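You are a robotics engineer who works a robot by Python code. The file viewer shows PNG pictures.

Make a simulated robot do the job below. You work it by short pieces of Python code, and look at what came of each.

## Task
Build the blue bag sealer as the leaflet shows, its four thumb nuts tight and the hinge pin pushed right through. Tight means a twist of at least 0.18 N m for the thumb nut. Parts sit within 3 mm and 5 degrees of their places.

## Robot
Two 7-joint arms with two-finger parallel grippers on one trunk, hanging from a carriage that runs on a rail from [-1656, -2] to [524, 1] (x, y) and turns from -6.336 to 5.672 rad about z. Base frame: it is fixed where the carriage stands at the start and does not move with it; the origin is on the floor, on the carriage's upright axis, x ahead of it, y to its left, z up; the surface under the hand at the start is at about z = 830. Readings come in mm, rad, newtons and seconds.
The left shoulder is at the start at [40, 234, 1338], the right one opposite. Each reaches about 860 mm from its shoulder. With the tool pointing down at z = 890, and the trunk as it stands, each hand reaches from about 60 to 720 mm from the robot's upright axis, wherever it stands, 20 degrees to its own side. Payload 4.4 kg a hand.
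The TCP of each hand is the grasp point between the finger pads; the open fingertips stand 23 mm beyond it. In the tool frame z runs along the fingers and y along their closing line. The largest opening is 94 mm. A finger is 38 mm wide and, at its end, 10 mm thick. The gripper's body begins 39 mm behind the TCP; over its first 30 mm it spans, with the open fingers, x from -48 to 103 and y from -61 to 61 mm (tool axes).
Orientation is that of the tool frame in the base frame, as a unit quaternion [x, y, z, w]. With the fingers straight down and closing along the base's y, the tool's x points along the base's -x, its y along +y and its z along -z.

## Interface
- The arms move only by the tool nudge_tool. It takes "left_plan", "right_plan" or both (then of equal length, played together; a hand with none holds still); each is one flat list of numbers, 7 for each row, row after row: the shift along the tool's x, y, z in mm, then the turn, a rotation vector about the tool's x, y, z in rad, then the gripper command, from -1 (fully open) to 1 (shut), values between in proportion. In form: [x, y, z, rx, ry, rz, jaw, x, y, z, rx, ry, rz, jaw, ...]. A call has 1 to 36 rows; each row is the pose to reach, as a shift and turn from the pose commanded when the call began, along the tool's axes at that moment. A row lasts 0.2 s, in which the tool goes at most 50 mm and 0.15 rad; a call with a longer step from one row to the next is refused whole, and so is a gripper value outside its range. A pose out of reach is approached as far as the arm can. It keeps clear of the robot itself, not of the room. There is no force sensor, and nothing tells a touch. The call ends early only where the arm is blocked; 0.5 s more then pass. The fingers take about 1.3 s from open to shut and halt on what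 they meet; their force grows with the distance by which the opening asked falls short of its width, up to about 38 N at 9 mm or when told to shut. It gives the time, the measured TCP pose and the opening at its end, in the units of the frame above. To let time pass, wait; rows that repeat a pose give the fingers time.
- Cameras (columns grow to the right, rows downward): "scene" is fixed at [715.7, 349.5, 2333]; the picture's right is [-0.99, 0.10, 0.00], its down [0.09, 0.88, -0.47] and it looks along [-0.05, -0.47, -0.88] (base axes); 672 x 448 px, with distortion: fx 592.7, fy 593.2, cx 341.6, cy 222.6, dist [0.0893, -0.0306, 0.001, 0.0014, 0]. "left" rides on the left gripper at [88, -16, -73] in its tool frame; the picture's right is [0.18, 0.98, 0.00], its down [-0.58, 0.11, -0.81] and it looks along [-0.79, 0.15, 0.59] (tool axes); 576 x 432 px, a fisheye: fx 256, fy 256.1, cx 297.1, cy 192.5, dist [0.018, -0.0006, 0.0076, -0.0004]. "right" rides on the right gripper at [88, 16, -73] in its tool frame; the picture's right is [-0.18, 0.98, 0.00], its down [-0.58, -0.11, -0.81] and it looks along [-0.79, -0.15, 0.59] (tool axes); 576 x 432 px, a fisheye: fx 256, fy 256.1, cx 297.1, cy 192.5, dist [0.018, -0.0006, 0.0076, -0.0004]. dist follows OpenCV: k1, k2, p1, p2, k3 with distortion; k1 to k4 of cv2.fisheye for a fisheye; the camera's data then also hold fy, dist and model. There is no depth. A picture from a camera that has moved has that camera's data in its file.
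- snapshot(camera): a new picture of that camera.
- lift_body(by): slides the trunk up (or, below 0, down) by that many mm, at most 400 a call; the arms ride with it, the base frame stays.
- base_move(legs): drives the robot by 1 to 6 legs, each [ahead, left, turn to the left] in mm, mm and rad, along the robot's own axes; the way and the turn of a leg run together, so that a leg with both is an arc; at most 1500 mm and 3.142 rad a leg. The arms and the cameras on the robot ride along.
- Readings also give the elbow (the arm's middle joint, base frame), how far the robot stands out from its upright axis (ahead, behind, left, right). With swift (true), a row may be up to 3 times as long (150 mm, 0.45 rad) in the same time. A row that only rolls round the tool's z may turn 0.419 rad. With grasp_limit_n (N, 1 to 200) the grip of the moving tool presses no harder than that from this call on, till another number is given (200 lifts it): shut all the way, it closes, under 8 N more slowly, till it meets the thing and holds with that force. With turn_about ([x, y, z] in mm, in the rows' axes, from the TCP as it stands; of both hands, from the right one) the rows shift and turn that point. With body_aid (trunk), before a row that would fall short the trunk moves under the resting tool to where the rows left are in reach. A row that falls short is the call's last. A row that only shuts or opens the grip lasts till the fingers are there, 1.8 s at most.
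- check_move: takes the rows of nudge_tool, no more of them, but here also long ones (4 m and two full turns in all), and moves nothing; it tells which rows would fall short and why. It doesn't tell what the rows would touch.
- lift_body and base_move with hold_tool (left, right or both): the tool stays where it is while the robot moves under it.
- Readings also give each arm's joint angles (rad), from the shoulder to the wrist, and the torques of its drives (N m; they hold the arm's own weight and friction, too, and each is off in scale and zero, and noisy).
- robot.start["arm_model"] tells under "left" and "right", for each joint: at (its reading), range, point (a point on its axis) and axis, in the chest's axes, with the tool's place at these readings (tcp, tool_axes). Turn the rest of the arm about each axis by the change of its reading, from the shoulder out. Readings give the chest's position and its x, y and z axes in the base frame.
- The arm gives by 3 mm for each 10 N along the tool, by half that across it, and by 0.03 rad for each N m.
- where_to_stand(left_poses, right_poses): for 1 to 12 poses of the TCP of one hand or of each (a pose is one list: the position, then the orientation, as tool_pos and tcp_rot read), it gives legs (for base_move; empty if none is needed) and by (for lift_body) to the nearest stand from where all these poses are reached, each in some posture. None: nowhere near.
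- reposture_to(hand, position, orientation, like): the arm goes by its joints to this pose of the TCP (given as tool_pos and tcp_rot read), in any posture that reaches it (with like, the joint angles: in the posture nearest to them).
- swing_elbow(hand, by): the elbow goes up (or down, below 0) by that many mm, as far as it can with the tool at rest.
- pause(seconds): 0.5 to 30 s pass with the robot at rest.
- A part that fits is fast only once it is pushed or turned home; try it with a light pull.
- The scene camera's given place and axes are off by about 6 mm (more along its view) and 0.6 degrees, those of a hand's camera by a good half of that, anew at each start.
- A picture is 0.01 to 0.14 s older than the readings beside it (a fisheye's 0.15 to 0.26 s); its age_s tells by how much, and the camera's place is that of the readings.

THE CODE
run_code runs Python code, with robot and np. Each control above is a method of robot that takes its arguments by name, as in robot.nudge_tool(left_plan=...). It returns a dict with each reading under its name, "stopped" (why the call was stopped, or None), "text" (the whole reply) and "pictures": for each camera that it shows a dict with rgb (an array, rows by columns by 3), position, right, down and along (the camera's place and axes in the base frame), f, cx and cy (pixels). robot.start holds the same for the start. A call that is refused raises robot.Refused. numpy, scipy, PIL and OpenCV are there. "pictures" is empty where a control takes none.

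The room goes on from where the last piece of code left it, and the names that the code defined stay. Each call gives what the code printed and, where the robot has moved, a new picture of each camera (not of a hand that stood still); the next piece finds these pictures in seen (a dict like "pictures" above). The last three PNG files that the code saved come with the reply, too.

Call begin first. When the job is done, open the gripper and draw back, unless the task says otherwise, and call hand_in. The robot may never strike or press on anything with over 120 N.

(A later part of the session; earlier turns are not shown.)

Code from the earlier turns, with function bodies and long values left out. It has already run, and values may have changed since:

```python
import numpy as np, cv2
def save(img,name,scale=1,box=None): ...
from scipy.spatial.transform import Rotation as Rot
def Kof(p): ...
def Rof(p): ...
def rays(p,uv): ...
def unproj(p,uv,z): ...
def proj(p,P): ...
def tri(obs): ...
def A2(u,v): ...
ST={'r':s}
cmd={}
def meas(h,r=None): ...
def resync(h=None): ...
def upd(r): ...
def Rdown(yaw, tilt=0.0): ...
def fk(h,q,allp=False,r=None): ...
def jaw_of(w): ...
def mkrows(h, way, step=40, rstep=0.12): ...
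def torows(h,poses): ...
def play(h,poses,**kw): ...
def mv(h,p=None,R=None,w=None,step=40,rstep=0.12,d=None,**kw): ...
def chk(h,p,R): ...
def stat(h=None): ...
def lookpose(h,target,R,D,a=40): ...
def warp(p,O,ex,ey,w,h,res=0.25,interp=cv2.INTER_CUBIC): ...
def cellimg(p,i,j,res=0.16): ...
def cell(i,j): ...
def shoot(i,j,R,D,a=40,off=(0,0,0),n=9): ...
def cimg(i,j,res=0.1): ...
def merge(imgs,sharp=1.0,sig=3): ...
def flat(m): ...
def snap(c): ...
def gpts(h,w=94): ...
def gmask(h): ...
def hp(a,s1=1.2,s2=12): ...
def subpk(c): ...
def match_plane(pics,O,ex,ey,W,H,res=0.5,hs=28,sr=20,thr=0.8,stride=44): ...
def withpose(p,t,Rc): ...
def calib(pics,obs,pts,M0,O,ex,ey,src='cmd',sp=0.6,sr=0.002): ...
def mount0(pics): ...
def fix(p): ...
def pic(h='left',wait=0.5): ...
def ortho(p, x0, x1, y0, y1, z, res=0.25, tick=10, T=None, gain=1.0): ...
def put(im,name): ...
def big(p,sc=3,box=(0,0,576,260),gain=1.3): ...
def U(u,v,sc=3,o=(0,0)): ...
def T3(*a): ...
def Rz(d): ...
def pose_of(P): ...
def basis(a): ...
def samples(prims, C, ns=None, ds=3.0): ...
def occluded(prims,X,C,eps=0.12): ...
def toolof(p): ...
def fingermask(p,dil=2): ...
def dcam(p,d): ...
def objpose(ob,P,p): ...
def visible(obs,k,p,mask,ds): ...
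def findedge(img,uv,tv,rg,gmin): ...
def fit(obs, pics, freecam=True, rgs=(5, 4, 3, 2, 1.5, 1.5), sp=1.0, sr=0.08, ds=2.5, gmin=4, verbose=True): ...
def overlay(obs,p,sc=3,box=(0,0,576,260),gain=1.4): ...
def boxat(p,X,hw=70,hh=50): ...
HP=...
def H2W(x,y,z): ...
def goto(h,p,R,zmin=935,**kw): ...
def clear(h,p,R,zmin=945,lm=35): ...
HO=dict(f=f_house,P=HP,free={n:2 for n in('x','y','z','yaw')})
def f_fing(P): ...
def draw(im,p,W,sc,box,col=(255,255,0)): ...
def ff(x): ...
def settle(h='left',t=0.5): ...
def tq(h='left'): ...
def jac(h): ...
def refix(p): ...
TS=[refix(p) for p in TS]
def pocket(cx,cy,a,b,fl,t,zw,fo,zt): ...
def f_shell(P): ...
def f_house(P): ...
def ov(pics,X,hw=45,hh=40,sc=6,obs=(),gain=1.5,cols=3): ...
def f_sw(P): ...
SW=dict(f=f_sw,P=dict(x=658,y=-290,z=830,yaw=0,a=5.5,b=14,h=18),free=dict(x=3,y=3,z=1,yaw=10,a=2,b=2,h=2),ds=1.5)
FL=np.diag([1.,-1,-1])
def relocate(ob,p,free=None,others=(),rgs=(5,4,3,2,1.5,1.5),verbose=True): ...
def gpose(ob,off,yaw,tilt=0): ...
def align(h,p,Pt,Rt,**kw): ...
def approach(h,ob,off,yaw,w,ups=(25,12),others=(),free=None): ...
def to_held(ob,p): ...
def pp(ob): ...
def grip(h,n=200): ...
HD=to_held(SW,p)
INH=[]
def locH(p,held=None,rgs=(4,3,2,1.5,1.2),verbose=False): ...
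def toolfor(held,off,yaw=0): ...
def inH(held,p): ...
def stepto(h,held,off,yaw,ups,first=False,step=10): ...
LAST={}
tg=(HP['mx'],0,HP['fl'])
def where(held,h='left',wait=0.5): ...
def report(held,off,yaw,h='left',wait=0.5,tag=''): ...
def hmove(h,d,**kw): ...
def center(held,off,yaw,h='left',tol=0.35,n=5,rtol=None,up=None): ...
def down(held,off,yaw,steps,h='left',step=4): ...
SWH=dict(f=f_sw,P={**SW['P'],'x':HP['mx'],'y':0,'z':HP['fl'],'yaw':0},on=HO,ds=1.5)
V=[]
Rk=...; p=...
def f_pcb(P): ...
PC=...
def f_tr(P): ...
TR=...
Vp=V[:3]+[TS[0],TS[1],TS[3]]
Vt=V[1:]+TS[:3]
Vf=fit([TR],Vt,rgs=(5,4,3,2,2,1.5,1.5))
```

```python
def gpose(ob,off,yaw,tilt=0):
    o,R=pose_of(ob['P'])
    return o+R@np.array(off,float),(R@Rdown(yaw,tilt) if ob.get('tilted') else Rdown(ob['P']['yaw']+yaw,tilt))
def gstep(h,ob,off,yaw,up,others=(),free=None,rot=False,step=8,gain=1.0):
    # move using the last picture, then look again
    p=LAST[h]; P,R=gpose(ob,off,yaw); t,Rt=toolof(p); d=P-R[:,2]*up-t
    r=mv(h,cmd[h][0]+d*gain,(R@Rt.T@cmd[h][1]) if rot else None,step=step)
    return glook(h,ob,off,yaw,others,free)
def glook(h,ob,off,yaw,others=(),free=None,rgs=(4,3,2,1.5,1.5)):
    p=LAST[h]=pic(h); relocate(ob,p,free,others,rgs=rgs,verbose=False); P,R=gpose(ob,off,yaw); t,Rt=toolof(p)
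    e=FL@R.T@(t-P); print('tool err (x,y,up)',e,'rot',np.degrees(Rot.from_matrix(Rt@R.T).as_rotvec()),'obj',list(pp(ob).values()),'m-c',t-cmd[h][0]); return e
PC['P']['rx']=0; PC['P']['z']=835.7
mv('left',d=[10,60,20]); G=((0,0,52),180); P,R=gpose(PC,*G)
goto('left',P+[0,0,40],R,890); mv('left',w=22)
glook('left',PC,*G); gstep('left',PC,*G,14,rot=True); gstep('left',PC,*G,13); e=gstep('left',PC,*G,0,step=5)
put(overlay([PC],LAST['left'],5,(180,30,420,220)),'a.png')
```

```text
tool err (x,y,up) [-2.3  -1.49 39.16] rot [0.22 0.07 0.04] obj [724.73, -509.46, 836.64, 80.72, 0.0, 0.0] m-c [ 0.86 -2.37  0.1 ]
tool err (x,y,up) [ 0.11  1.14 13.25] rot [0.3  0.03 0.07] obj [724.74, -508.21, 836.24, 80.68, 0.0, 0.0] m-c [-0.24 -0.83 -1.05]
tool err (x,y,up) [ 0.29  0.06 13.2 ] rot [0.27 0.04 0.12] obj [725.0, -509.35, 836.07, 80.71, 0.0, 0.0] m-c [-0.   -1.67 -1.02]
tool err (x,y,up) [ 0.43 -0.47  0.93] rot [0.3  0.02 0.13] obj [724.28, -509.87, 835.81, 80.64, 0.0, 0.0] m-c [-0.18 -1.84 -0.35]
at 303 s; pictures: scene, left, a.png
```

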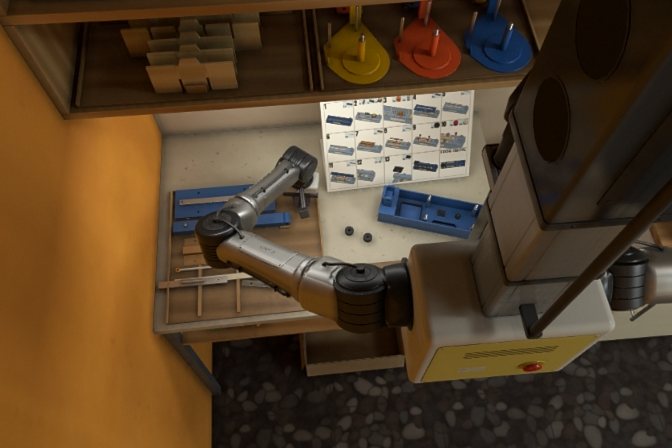

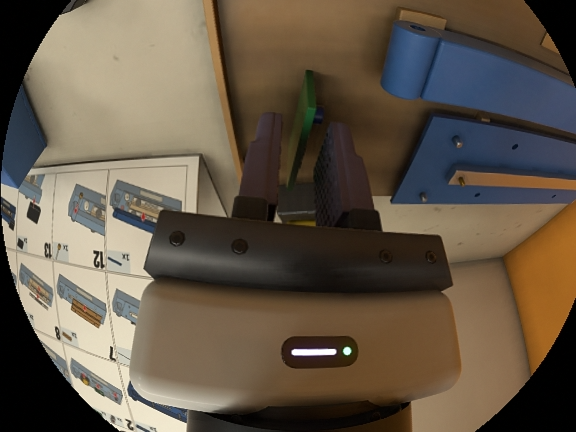

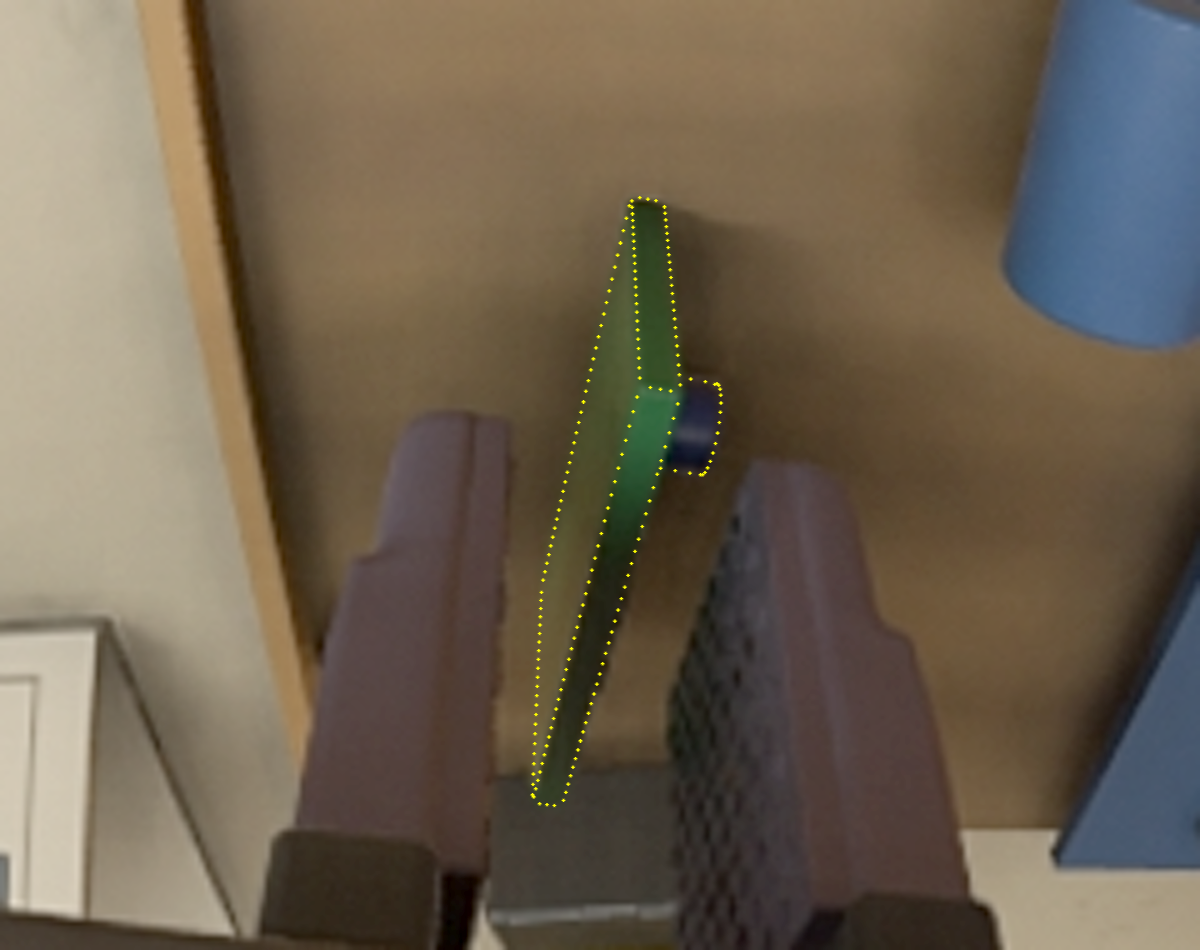

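```python
mv('left',d=[0,0,-1.2],w=9); e=glook('left',PC,*G)
HD=to_held(PC,LAST['left']); print(pp(HD)); HD['P'].update(y=0,yaw=0,rx=0,ry=0)
grip('left',20)
mv('left',d=[0,0,20],step=10); mv('left',[715,-470,990])
mv('left',[560,-380,995],Rdown(-150))
p=pic(); relocate(HD,p,dict(x=1.5,y=0.5,z=0.7,yaw=0.5,rx=1.5,ry=0.5),rgs=(3,2,1.5,1.5)); print(ST['r']['left_width'])
put(overlay([HD],p,5,(180,30,420,220)),'a.png')
tg=(HP['px'],HP['py'],HP['fl']); P,R=toolfor(HD,np.array(tg)+[0,0,85]); print(P,chk('left',P,R))
P,R=toolfor(HD,np.array(tg)); print(P,chk('left',P,R))
```

```text
tool err (x,y,up) [ 0.83 -0.69 -0.74] rot [ 0.02 -0.02 -0.09] obj [725.05, -509.58, 836.12, 80.86, 0.0, 0.0] m-c [ 0.87 -1.19 -0.51]
{'x': -0.85, 'y': 0.7, 'z': -51.26, 'yaw': 0.09, 'rx': 0.01, 'ry': 0.02}
width 3.1
fit n=63 med=0.16 x=-0.83(0.36) y=0.22(0.16) z=-51.16(0.61) yaw=0.08(0.32) rx=0.26(0.25) ry=-0.30(0.33)
3.1
[ 335.88 -405.81  973.72] every row is in reach
[ 335.74 -405.88  888.72] every row is in reach
at 311 s; pictures: scene, left, a.png
```

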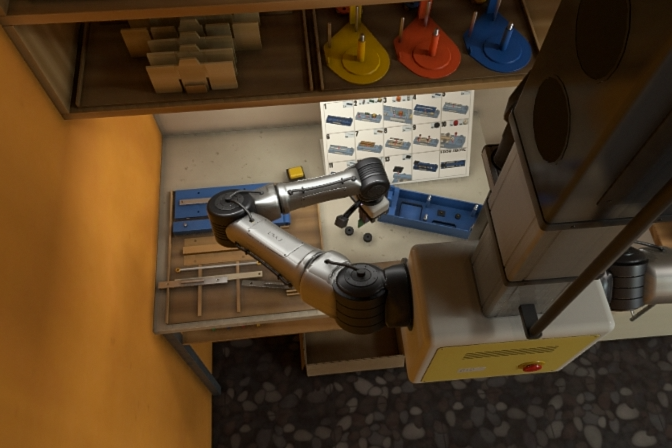

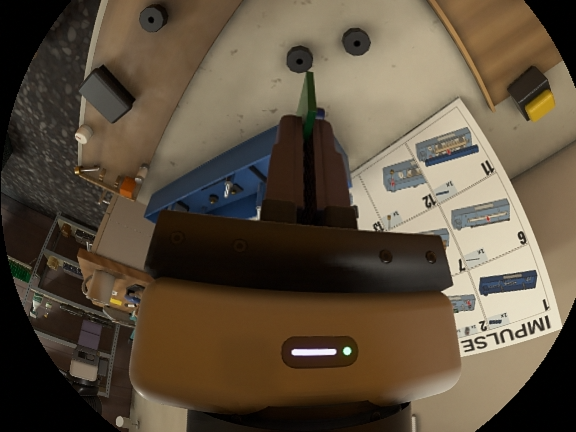

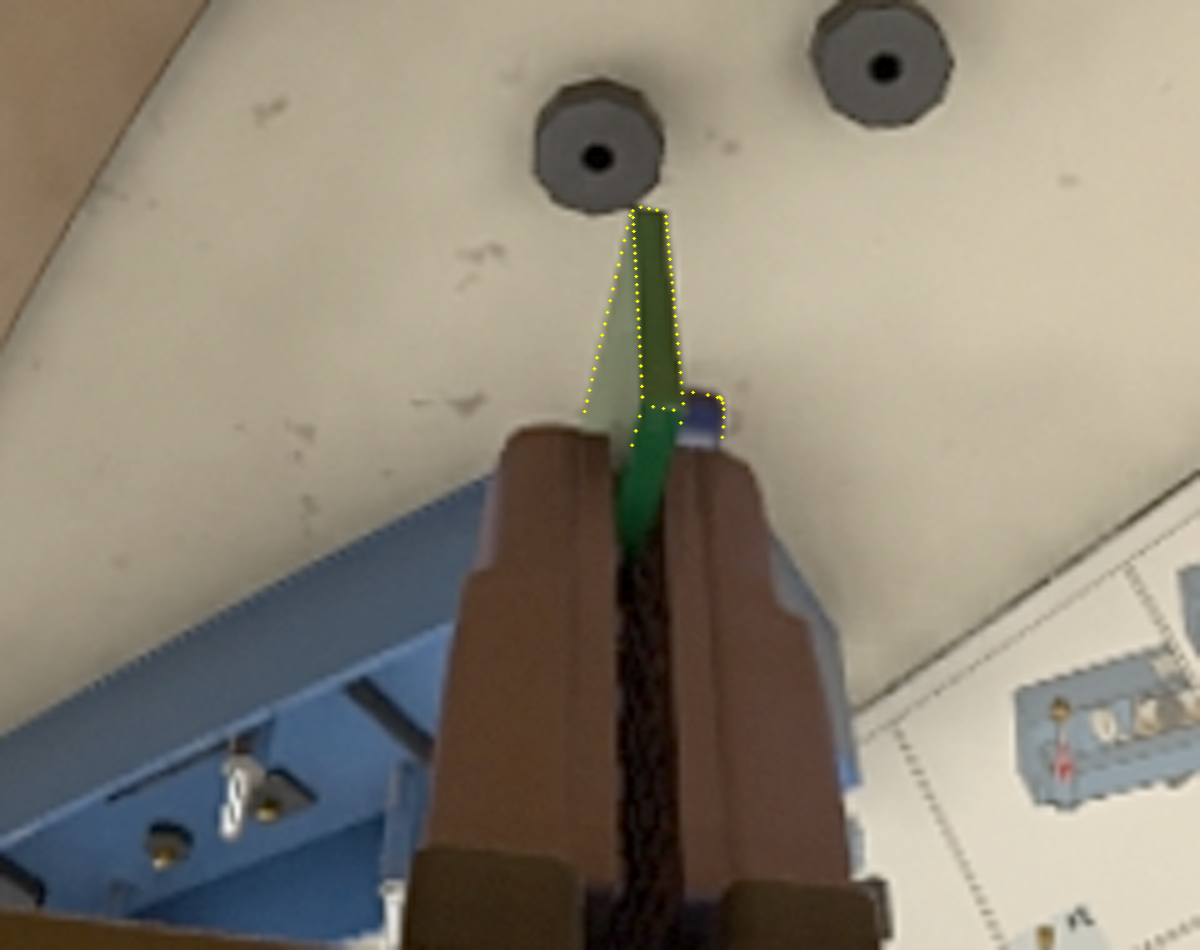

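```python
def over(held,off,yaw,up,h='left',via=None):
    P,R=toolfor(held,np.array(off,float)+[0,0,up],yaw)
    r=mv(h,P,R); assert not r['stopped']
    return report(held,off,yaw,h,tag='over')
def lower(held,off,yaw,up,h='left',rot=False,step=10):
    p=LAST[h]; P,R=toolfor(held,np.array(off,float)+[0,0,up],yaw); t,Rt=toolof(p)
    r=mv(h,cmd[h][0]+P-t,(R@Rt.T@cmd[h][1]) if rot else None,step=step); assert not r['stopped']
    return report(held,off,yaw,h,tag='to%g'%up)
over(HD,tg,0,85); lower(HD,tg,0,45,rot=True); lower(HD,tg,0,14); e=center(HD,tg,0)
put(overlay([HO,HD],LAST['left'],4,(100,0,500,230),gain=1.8),'a.png'); stat('left')
```

```text
over pos [ 1.71 -1.35 85.85] rot [ 0.15  0.09 -0.11] m-c [ 2.48 -2.63  1.02] H [ 321.12 -419.91  833.83  -18.59] w 3.1
to45 pos [-0.45  1.46 46.61] rot [ 0.19  0.08 -0.07] m-c [ 2.09 -1.47  2.17] H [ 320.69 -420.15  833.38  -18.6 ] w 3.1
to14 pos [ 0.29  0.3  12.06] rot [ 0.18  0.05 -0.02] m-c [ 1.75 -1.14  1.22] H [ 320.05 -419.91  834.37  -18.61] w 3.1
c pos [ 0.35  0.26 12.08] rot [ 0.18  0.06 -0.03] m-c [ 1.81 -1.15  1.22] H [ 320.05 -419.86  834.35  -18.6 ] w 3.1
c pos [-0.55  0.02 12.02] rot [ 0.21  0.04 -0.01] m-c [ 2.12 -1.37  0.08] H [ 320.93 -420.21  833.27  -18.58] w 3.1
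c pos [-0.6   0.03 12.03] rot [ 0.2   0.06 -0.03] m-c [ 1.71 -1.2   0.08] H [ 321.03 -420.25  833.25  -18.56] w 3.1
c pos [-0.58  0.03 12.02] rot [ 0.21  0.06 -0.04] m-c [ 1.21 -1.    0.08] H [ 321.02 -420.24  833.26  -18.56] w 3.1
c pos [ 0.43  0.2  11.92] rot [ 0.18  0.09 -0.05] m-c [ 1.5  -1.16 -0.2 ] H [ 320.7  -420.43  833.09  -18.62] w 3.1
c pos [-0.52  0.08 11.83] rot [ 0.18  0.08 -0.05] m-c [ 1.17 -0.83  0.5 ] H [ 320.91 -420.32  833.88  -18.65] w 3.1
left p [ 336.5 -406.1  901.5] dp [ 1.25 -0.19  1.24] drot(deg,base) [ 0.43 -0.08 -0.22] w 3.1 q [1.1, 0.16, -1.69, 1.65, 1.09, -1.42, -0.34] elb [653.5, -374.5, 1123.9]
at 322 s; pictures: scene, left, a.png
```

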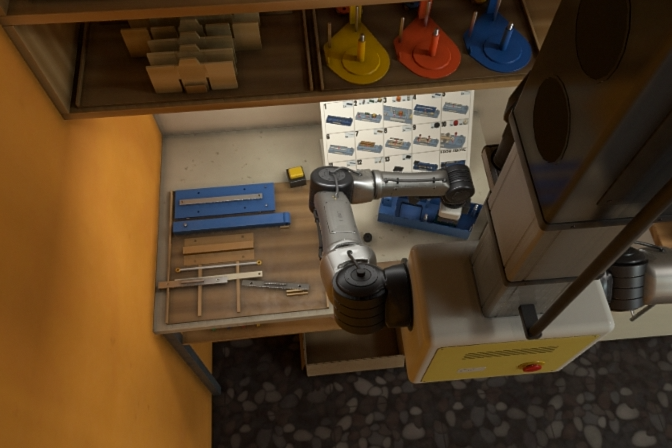

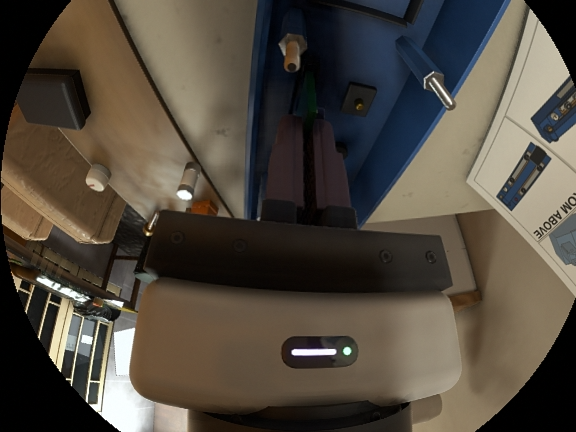

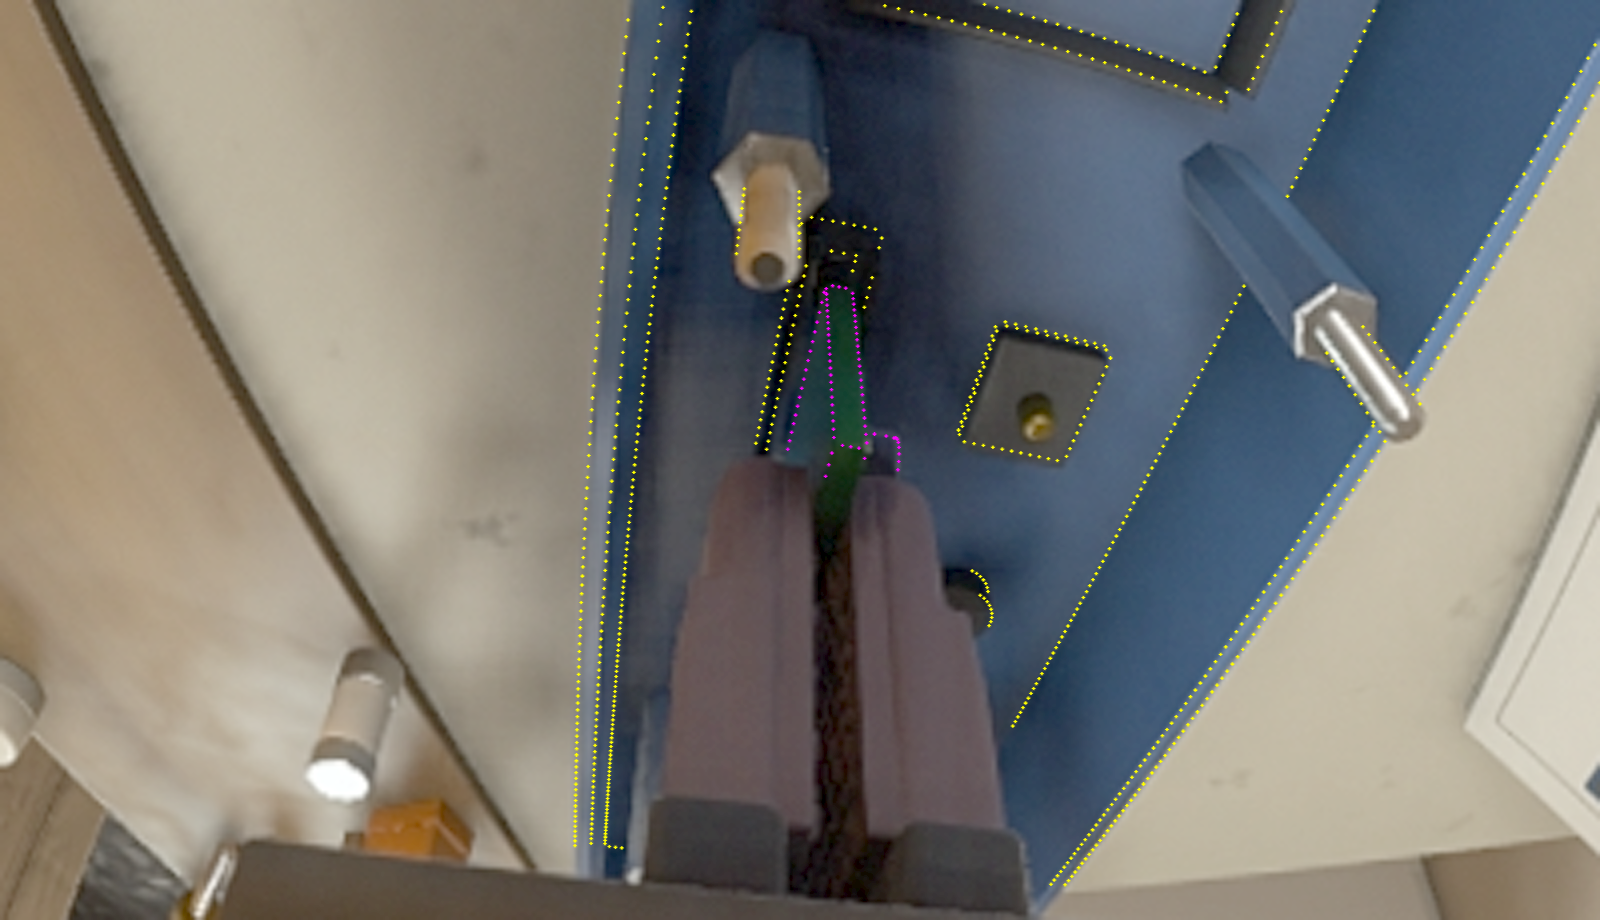

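```python
e=down(HD,tg,0,[5,3,2,1.5,1.5,1.5])
put(overlay([HO,HD],LAST['left'],5,(180,0,450,200),gain=2.0),'a.png')
```

```text
d5.0 pos [-0.33 -0.33  8.05] rot [ 0.22  0.06 -0.03] m-c [ 1.37 -0.7   2.11] H [ 321.06 -419.73  834.27  -18.59] w 3.1
d3.0 pos [-0.39 -0.31  3.98] rot [ 0.14  0.09 -0.07] m-c [ 1.51 -0.58 -0.3 ] H [ 321.24 -419.77  832.94  -18.63] w 3.1
d2.0 pos [-0.36 -0.39  1.92] rot [ 0.18  0.07 -0.03] m-c [ 1.19 -0.57  0.92] H [ 320.91 -419.6   834.22  -18.73] w 3.1
d1.5 pos [-0.39 -0.36  0.87] rot [ 0.19  0.08 -0.04] m-c [ 1.26 -0.22  0.28] H [ 320.99 -419.2   833.11  -18.68] w 3.1
d1.5 pos [-0.33 -0.42  0.24] rot [ 0.18 -0.02 -0.04] m-c [ 0.63 -0.49  1.29] H [ 320.46 -419.48  833.25  -18.68] w 3.1
d1.5 pos [-0.31 -0.63  0.1 ] rot [ 0.22 -0.18  0.02] m-c [ 0.7  -0.93  3.2 ] H [ 320.62 -419.72  833.82  -18.69] w 3.1
at 328 s; pictures: scene, left, a.png
```

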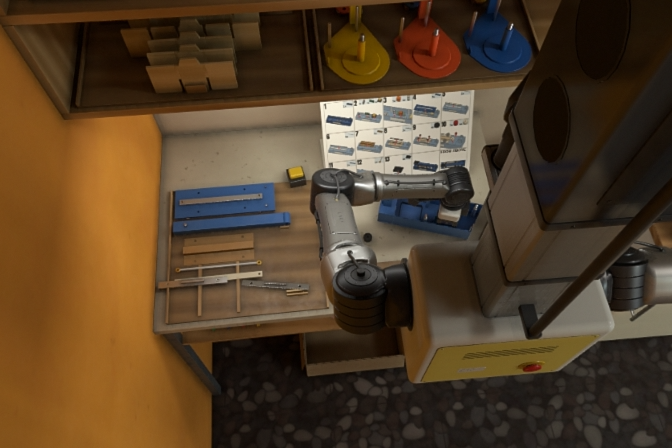

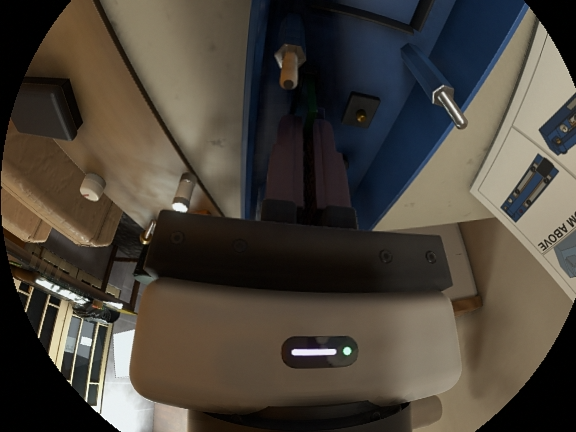

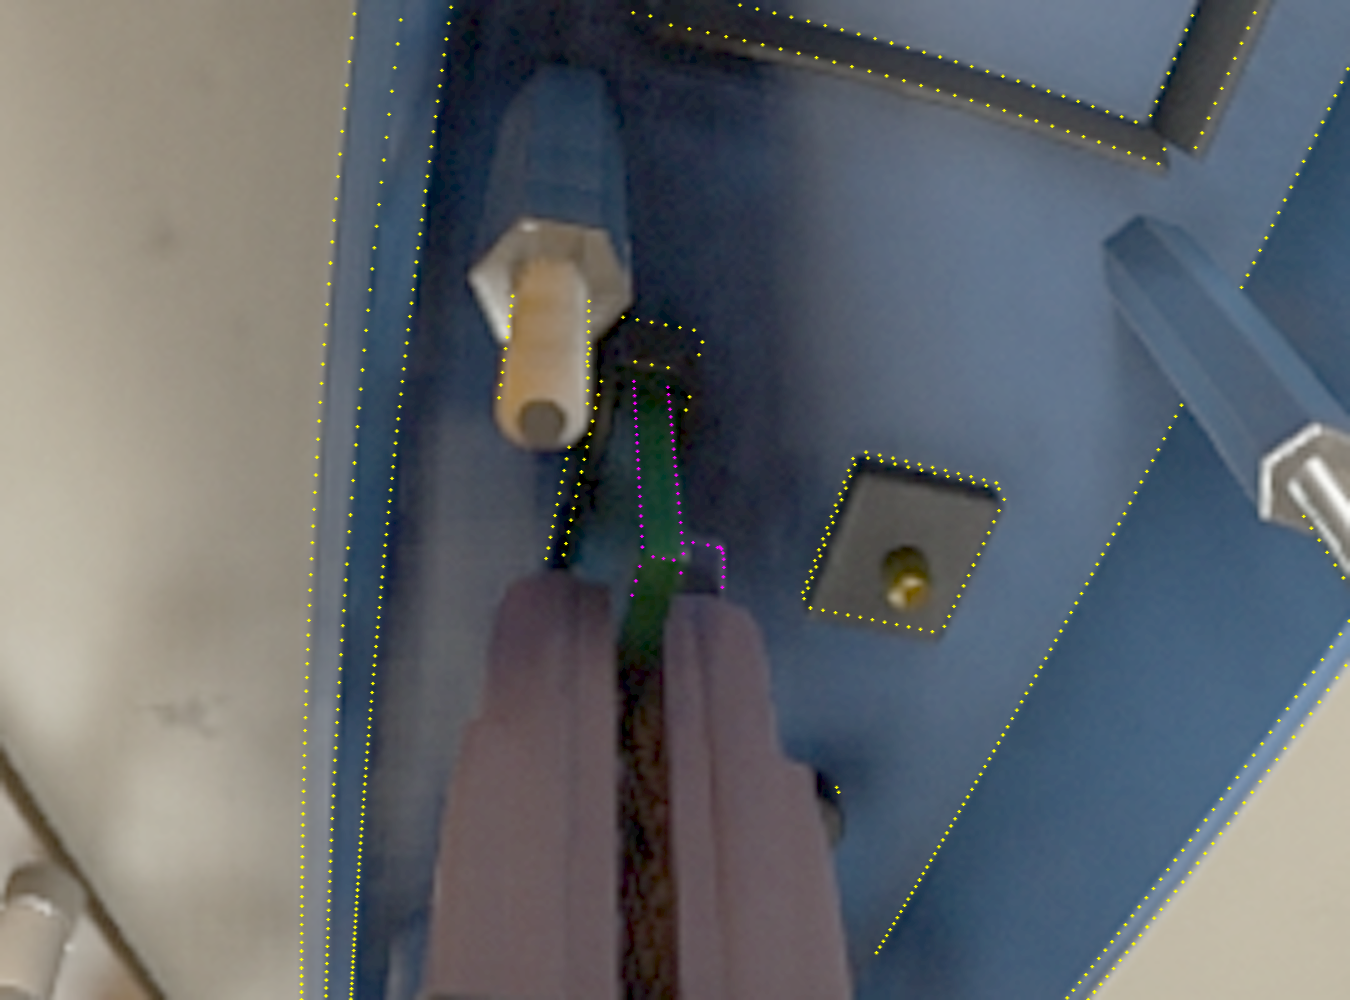

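```python
CLOSE=[LAST['left']]
mv('left',d=[0,0,1.5]); report(HD,tg,0)
mv('left',w=13); upd(robot.pause(seconds=0.7))
mv('left',d=[0,0,20],step=6); mv('left',w=60,d=[0,0,25])
p=pic(); locH(p); CLOSE.append(p)
PCH=dict(f=f_pcb,P={**PC['P'],'x':HP['px'],'y':HP['py'],'z':HP['fl'],'yaw':0,'rx':0},on=HO,ds=2)
relocate(PCH,p,dict(x=1.,y=1.,z=0.3,yaw=1,rx=4),others=[HO],rgs=(4,3,2,1.5,1.5))
put(overlay([HO,PCH,SWH],p,5,(180,0,450,220),gain=2.0),'a.png')
```

```text
pos [-0.3  -0.7   0.17] rot [ 0.22 -0.1  -0.01] m-c [ 0.7  -1.01  1.76] H [ 320.61 -419.73  833.81  -18.67] w 3.1
fit n=127 med=0.21 x=9.58(0.21) y=17.45(0.18) z=3.98(0.28) yaw=-0.25(0.13) rx=0.10(0.31)
at 333 s; pictures: scene, left, a.png
```

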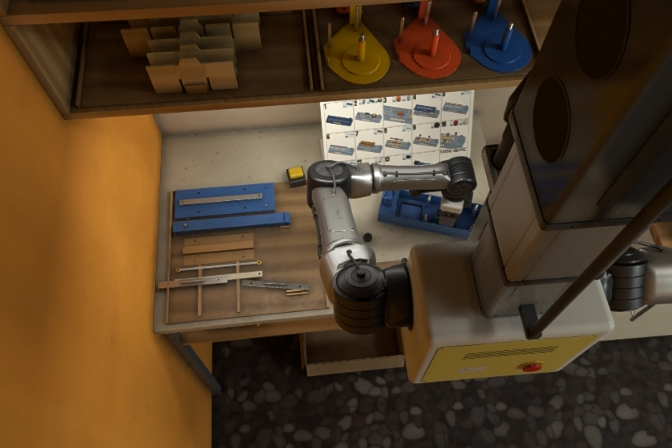

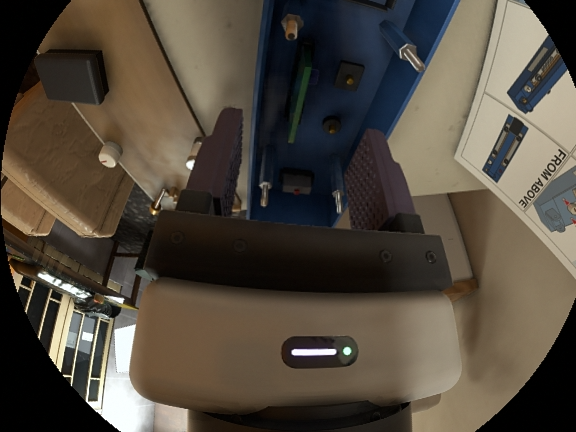

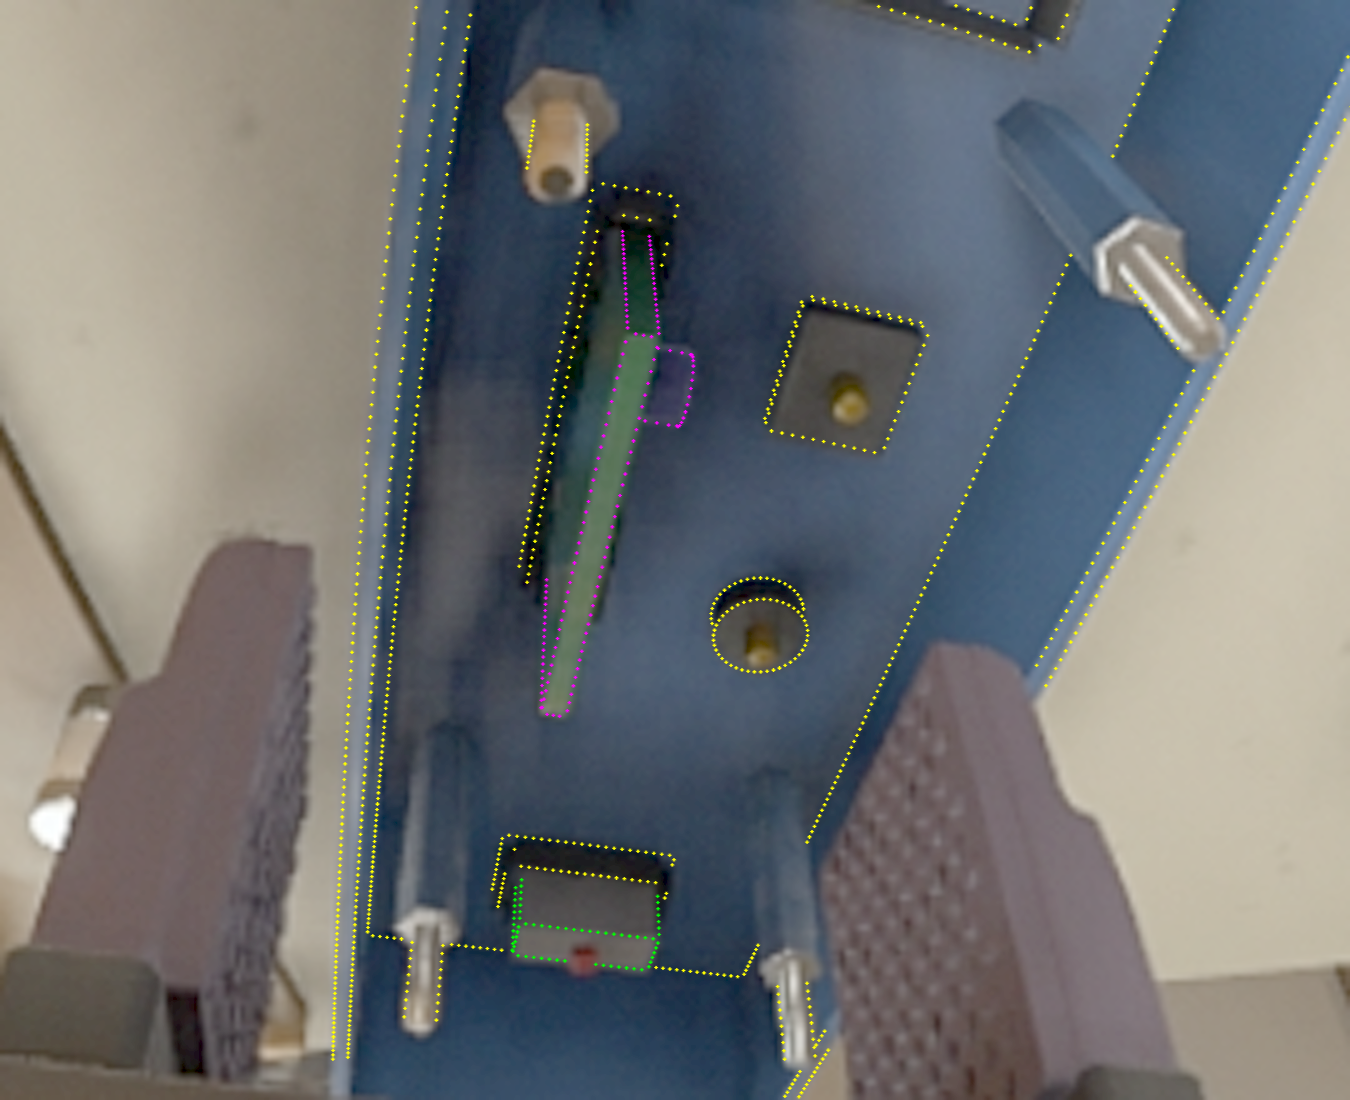

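```python
INH.append(PCH)
mv('left',d=[0,0,50]); mv('left',[560,-400,995],Rdown(-150)); mv('left',[730,-520,970],Rdown(-80),w=70)
TR['tilted']=True; G=((0,0,37),180); P,R=gpose(TR,*G)
print(P,goto('left',P-R[:,2]*45,R,870))
fr=dict(x=3,y=3,z=1,yaw=2,rx=1,ry=1)
glook('left',TR,*G,free=fr); gstep('left',TR,*G,28,rot=True,free=fr); e=gstep('left',TR,*G,0,free=fr)
put(overlay([TR],LAST['left'],4,(130,20,480,240)),'a.png')
```

```text
path not clear [ 737.54 -612.02  914.68]
[ 737.73 -605.12  870.21] False
tool err (x,y,up) [96.95 -8.79 83.65] rot [-8.8   0.06  0.01] obj [738.52, -599.35, 833.91, 99.81, -1.55, -8.83] m-c [ 0.6  -2.32 -1.79]
tool err (x,y,up) [ 4.15  1.09 28.1 ] rot [-3.5  -0.89 -0.05] obj [737.65, -597.51, 834.27, 99.82, -1.22, -12.39] m-c [-0.99 -0.53 -1.2 ]
tool err (x,y,up) [-0.1  -0.18 -0.14] rot [-3.83 -0.88  0.03] obj [738.26, -597.92, 833.7, 99.71, -1.26, -12.74] m-c [-0.2  -1.2  -1.98]
at 345 s; pictures: scene, left, a.png
```

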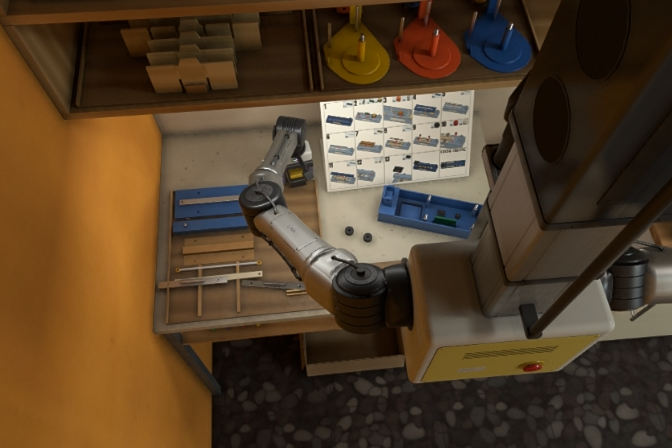

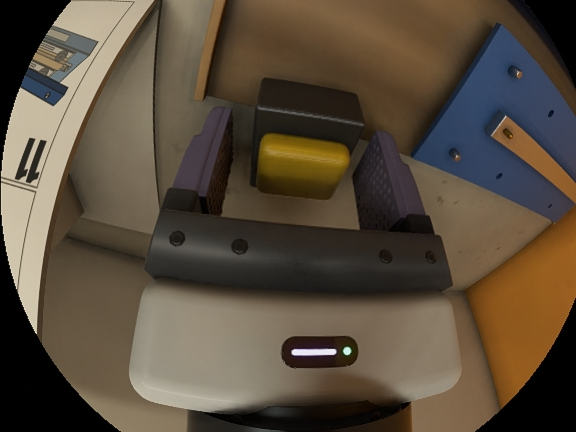

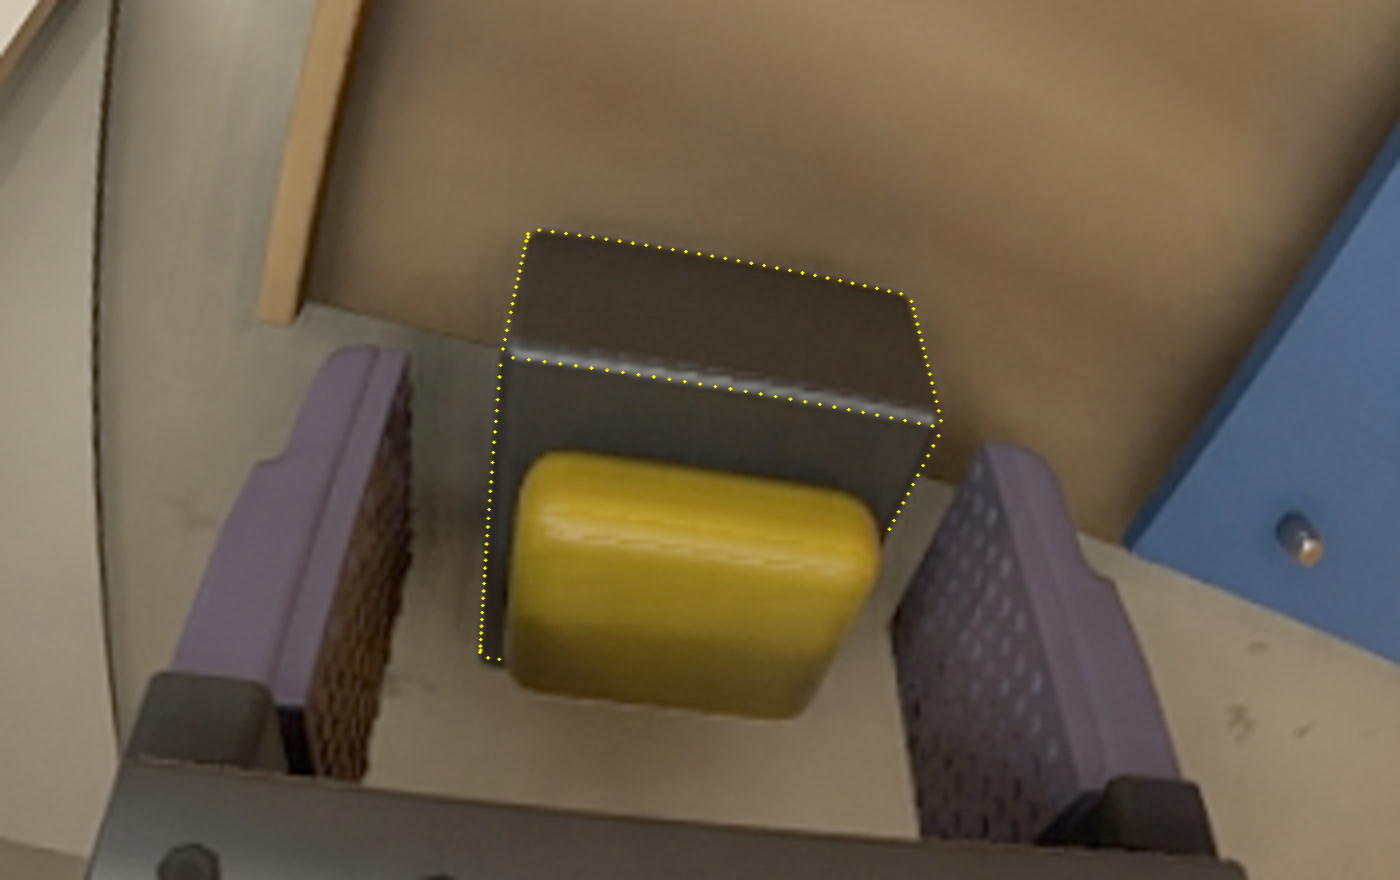

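```python
def go(h,p,R,zmin=935,**kw):
    if not goto(h,p,R,zmin,**kw): raise Exception('not moved')
def f_tr(P):
    a,b,h,c=P['a'],P['b'],P['h'],0.35
    pr=[('box',-a,a,-b,b,0,h,''),('box',-P['ca'],P['ca'],-P['cb'],P['cb'],h,h+11,'')]
    pr+=[('rect',-a,a,-b,b,0),('rect',-a,a,-b,b,h)]+[('seg',(sx*a,sy*b,0),(sx*a,sy*b,h)) for sx in(-1,1) for sy in(-1,1)]
    return pr
TR['f']=f_tr; TR['P'].update(ry=-10.5,h=25.5,a=27.8)
TR['free']=dict(x=2,y=2,z=1,yaw=2,rx=2,ry=2,a=1,b=1,h=2)
Vf=fit([TR],Vt+[LAST['left']],rgs=(3,2,2,1.5,1.5,1.5),verbose=2)
put(ov(Vf[:5],(738,-602,850),55,50,5,[TR]),'b.png')
put(overlay([TR],Vf[-1],6,(220,60,400,220)),'a.png')
```

```text
fit n=801 med=0.20 x=738.05(0.41) y=-598.53(0.62) z=834.34(0.73) yaw=100.08(0.10) rx=-1.77(0.19) ry=-9.14(0.26) a=27.29(0.18) b=23.44(0.10) h=24.76(0.19)
  cam 0 [ 0.01 -0.39 -1.41 -0.01 -0.01  0.03]
  cam 1 [-0.09  0.34  0.73  0.01  0.02 -0.02]
  cam 2 [-0.32 -0.28  0.66 -0.01 -0.01 -0.01]
  cam 3 [ 0.19 -0.21 -0.23  0.02  0.01  0.02]
  cam 4 [ 0.19  0.7   0.66  0.02  0.01 -0.02]
  cam 5 [ 0.46  0.07 -0.47  0.02 -0.01  0.  ]
  cam 6 [-0.39 -0.09 -0.58 -0.03  0.    0.01]
at 345 s; pictures: b.png, a.png
```

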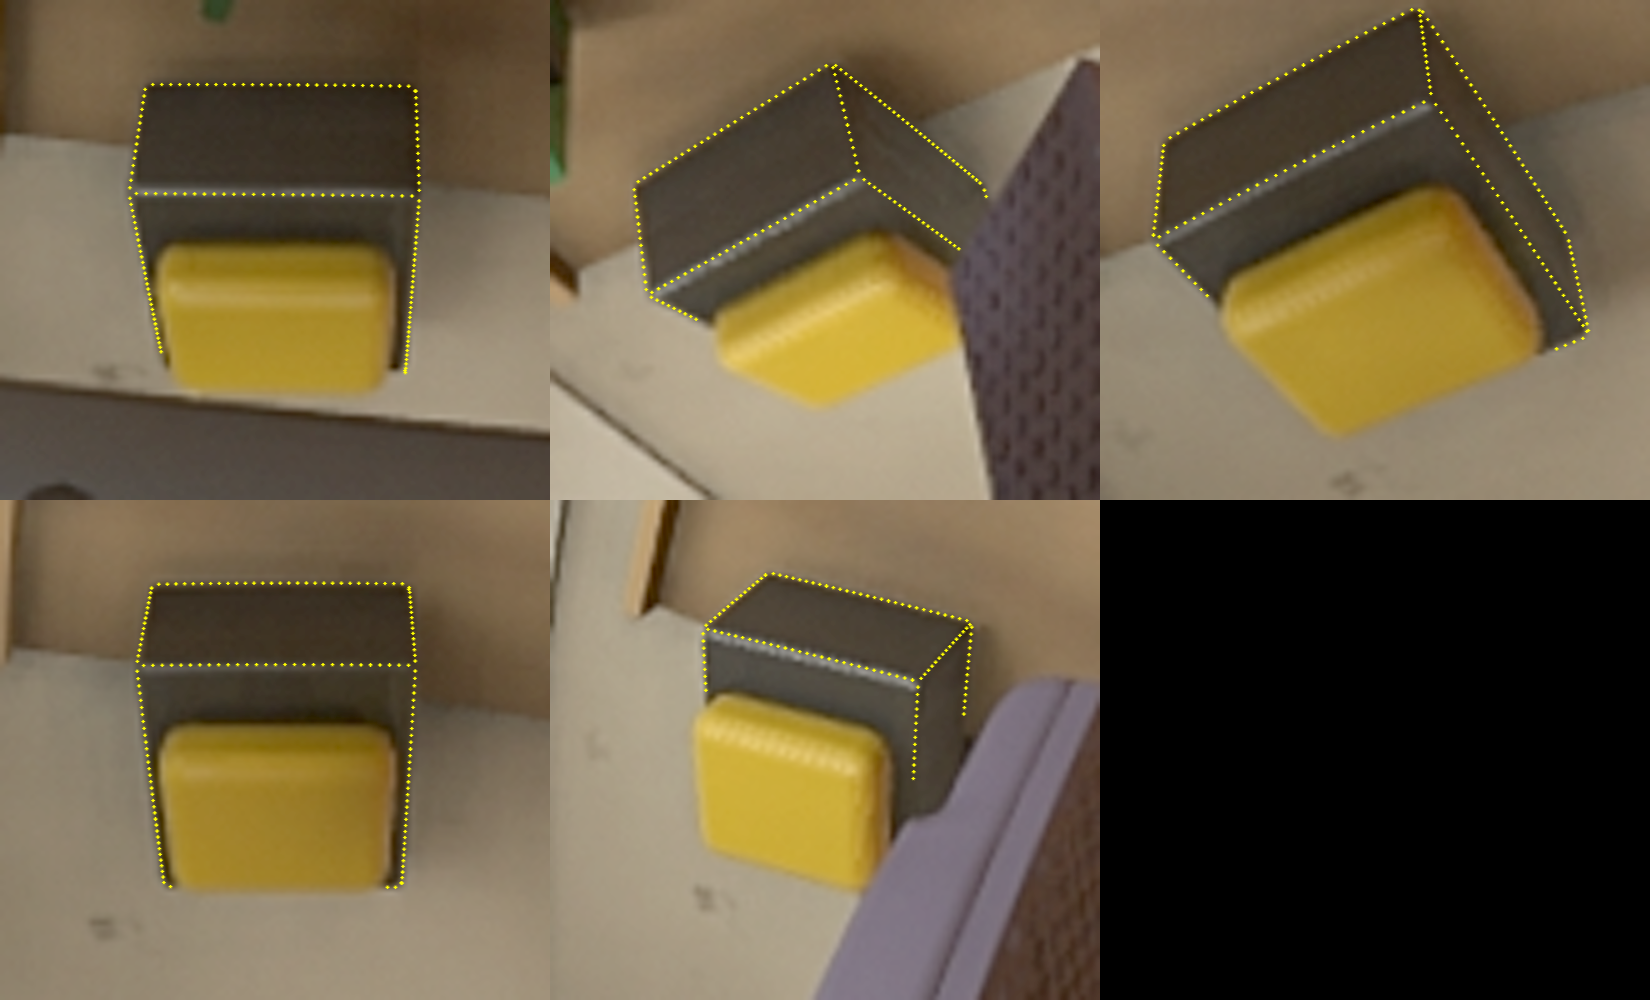

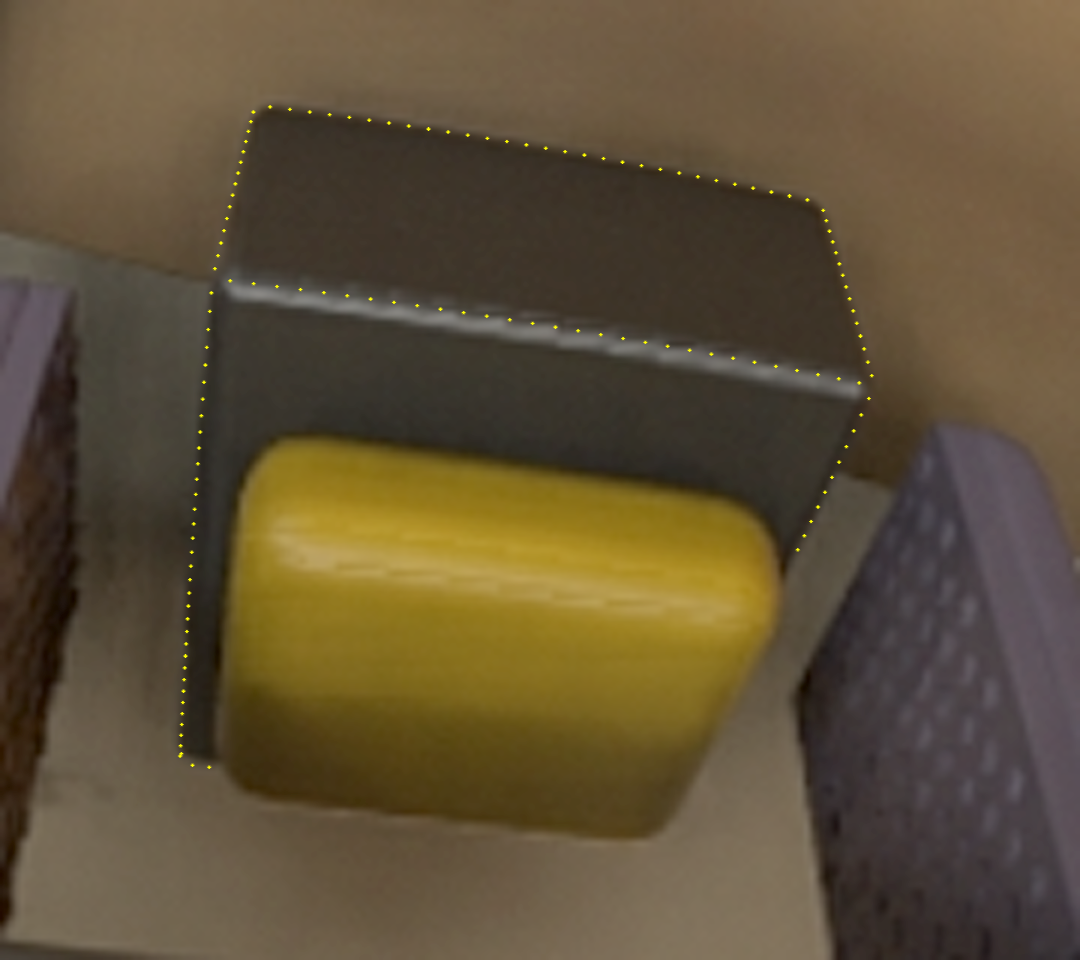

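```python
HD=to_held(TR,Vf[-1]); print(pp(HD))
grip('left',200)
p=pic(); HD['P'].update(y=0,rx=0,yaw=0)
def f_tr2(P):
    a,b,h=P['a'],P['b'],P['h']
    return [('box',-a,a,-b,b,0,h,'bv'),('box',-P['ca'],P['ca'],-P['cb'],P['cb'],h,h+11,''),('seg',(-a,-b,h),(a,-b,h)),('seg',(-a,b,h),(a,b,h))]
HD['f']=f_tr2
mv('left',d=[0,0,20],step=8); mv('left',[745,-580,960],step=25); mv('left',[700,-470,1000],Rdown(-80),step=25); mv('left',[560,-400,1000],Rdown(-50),step=25)
p=pic(); relocate(HD,p,dict(x=1,y=0.5,z=0.5,yaw=0.5,rx=0.7,ry=1),rgs=(3,2,1.5,1.5)); print(ST['r']['left_width'])
put(overlay([HD],p,5,(180,30,420,220)),'a.png')
```

```text
{'x': 2.32, 'y': 0.19, 'z': -35.52, 'yaw': 0.28, 'rx': -0.25, 'ry': -0.37}
width 47.7
fit n=48 med=0.10 x=2.53(0.24) y=0.14(0.17) z=-35.67(0.30) yaw=0.07(0.29) rx=-0.18(0.37) ry=-0.38(0.79)
47.7
at 353 s; pictures: scene, left, a.png
```

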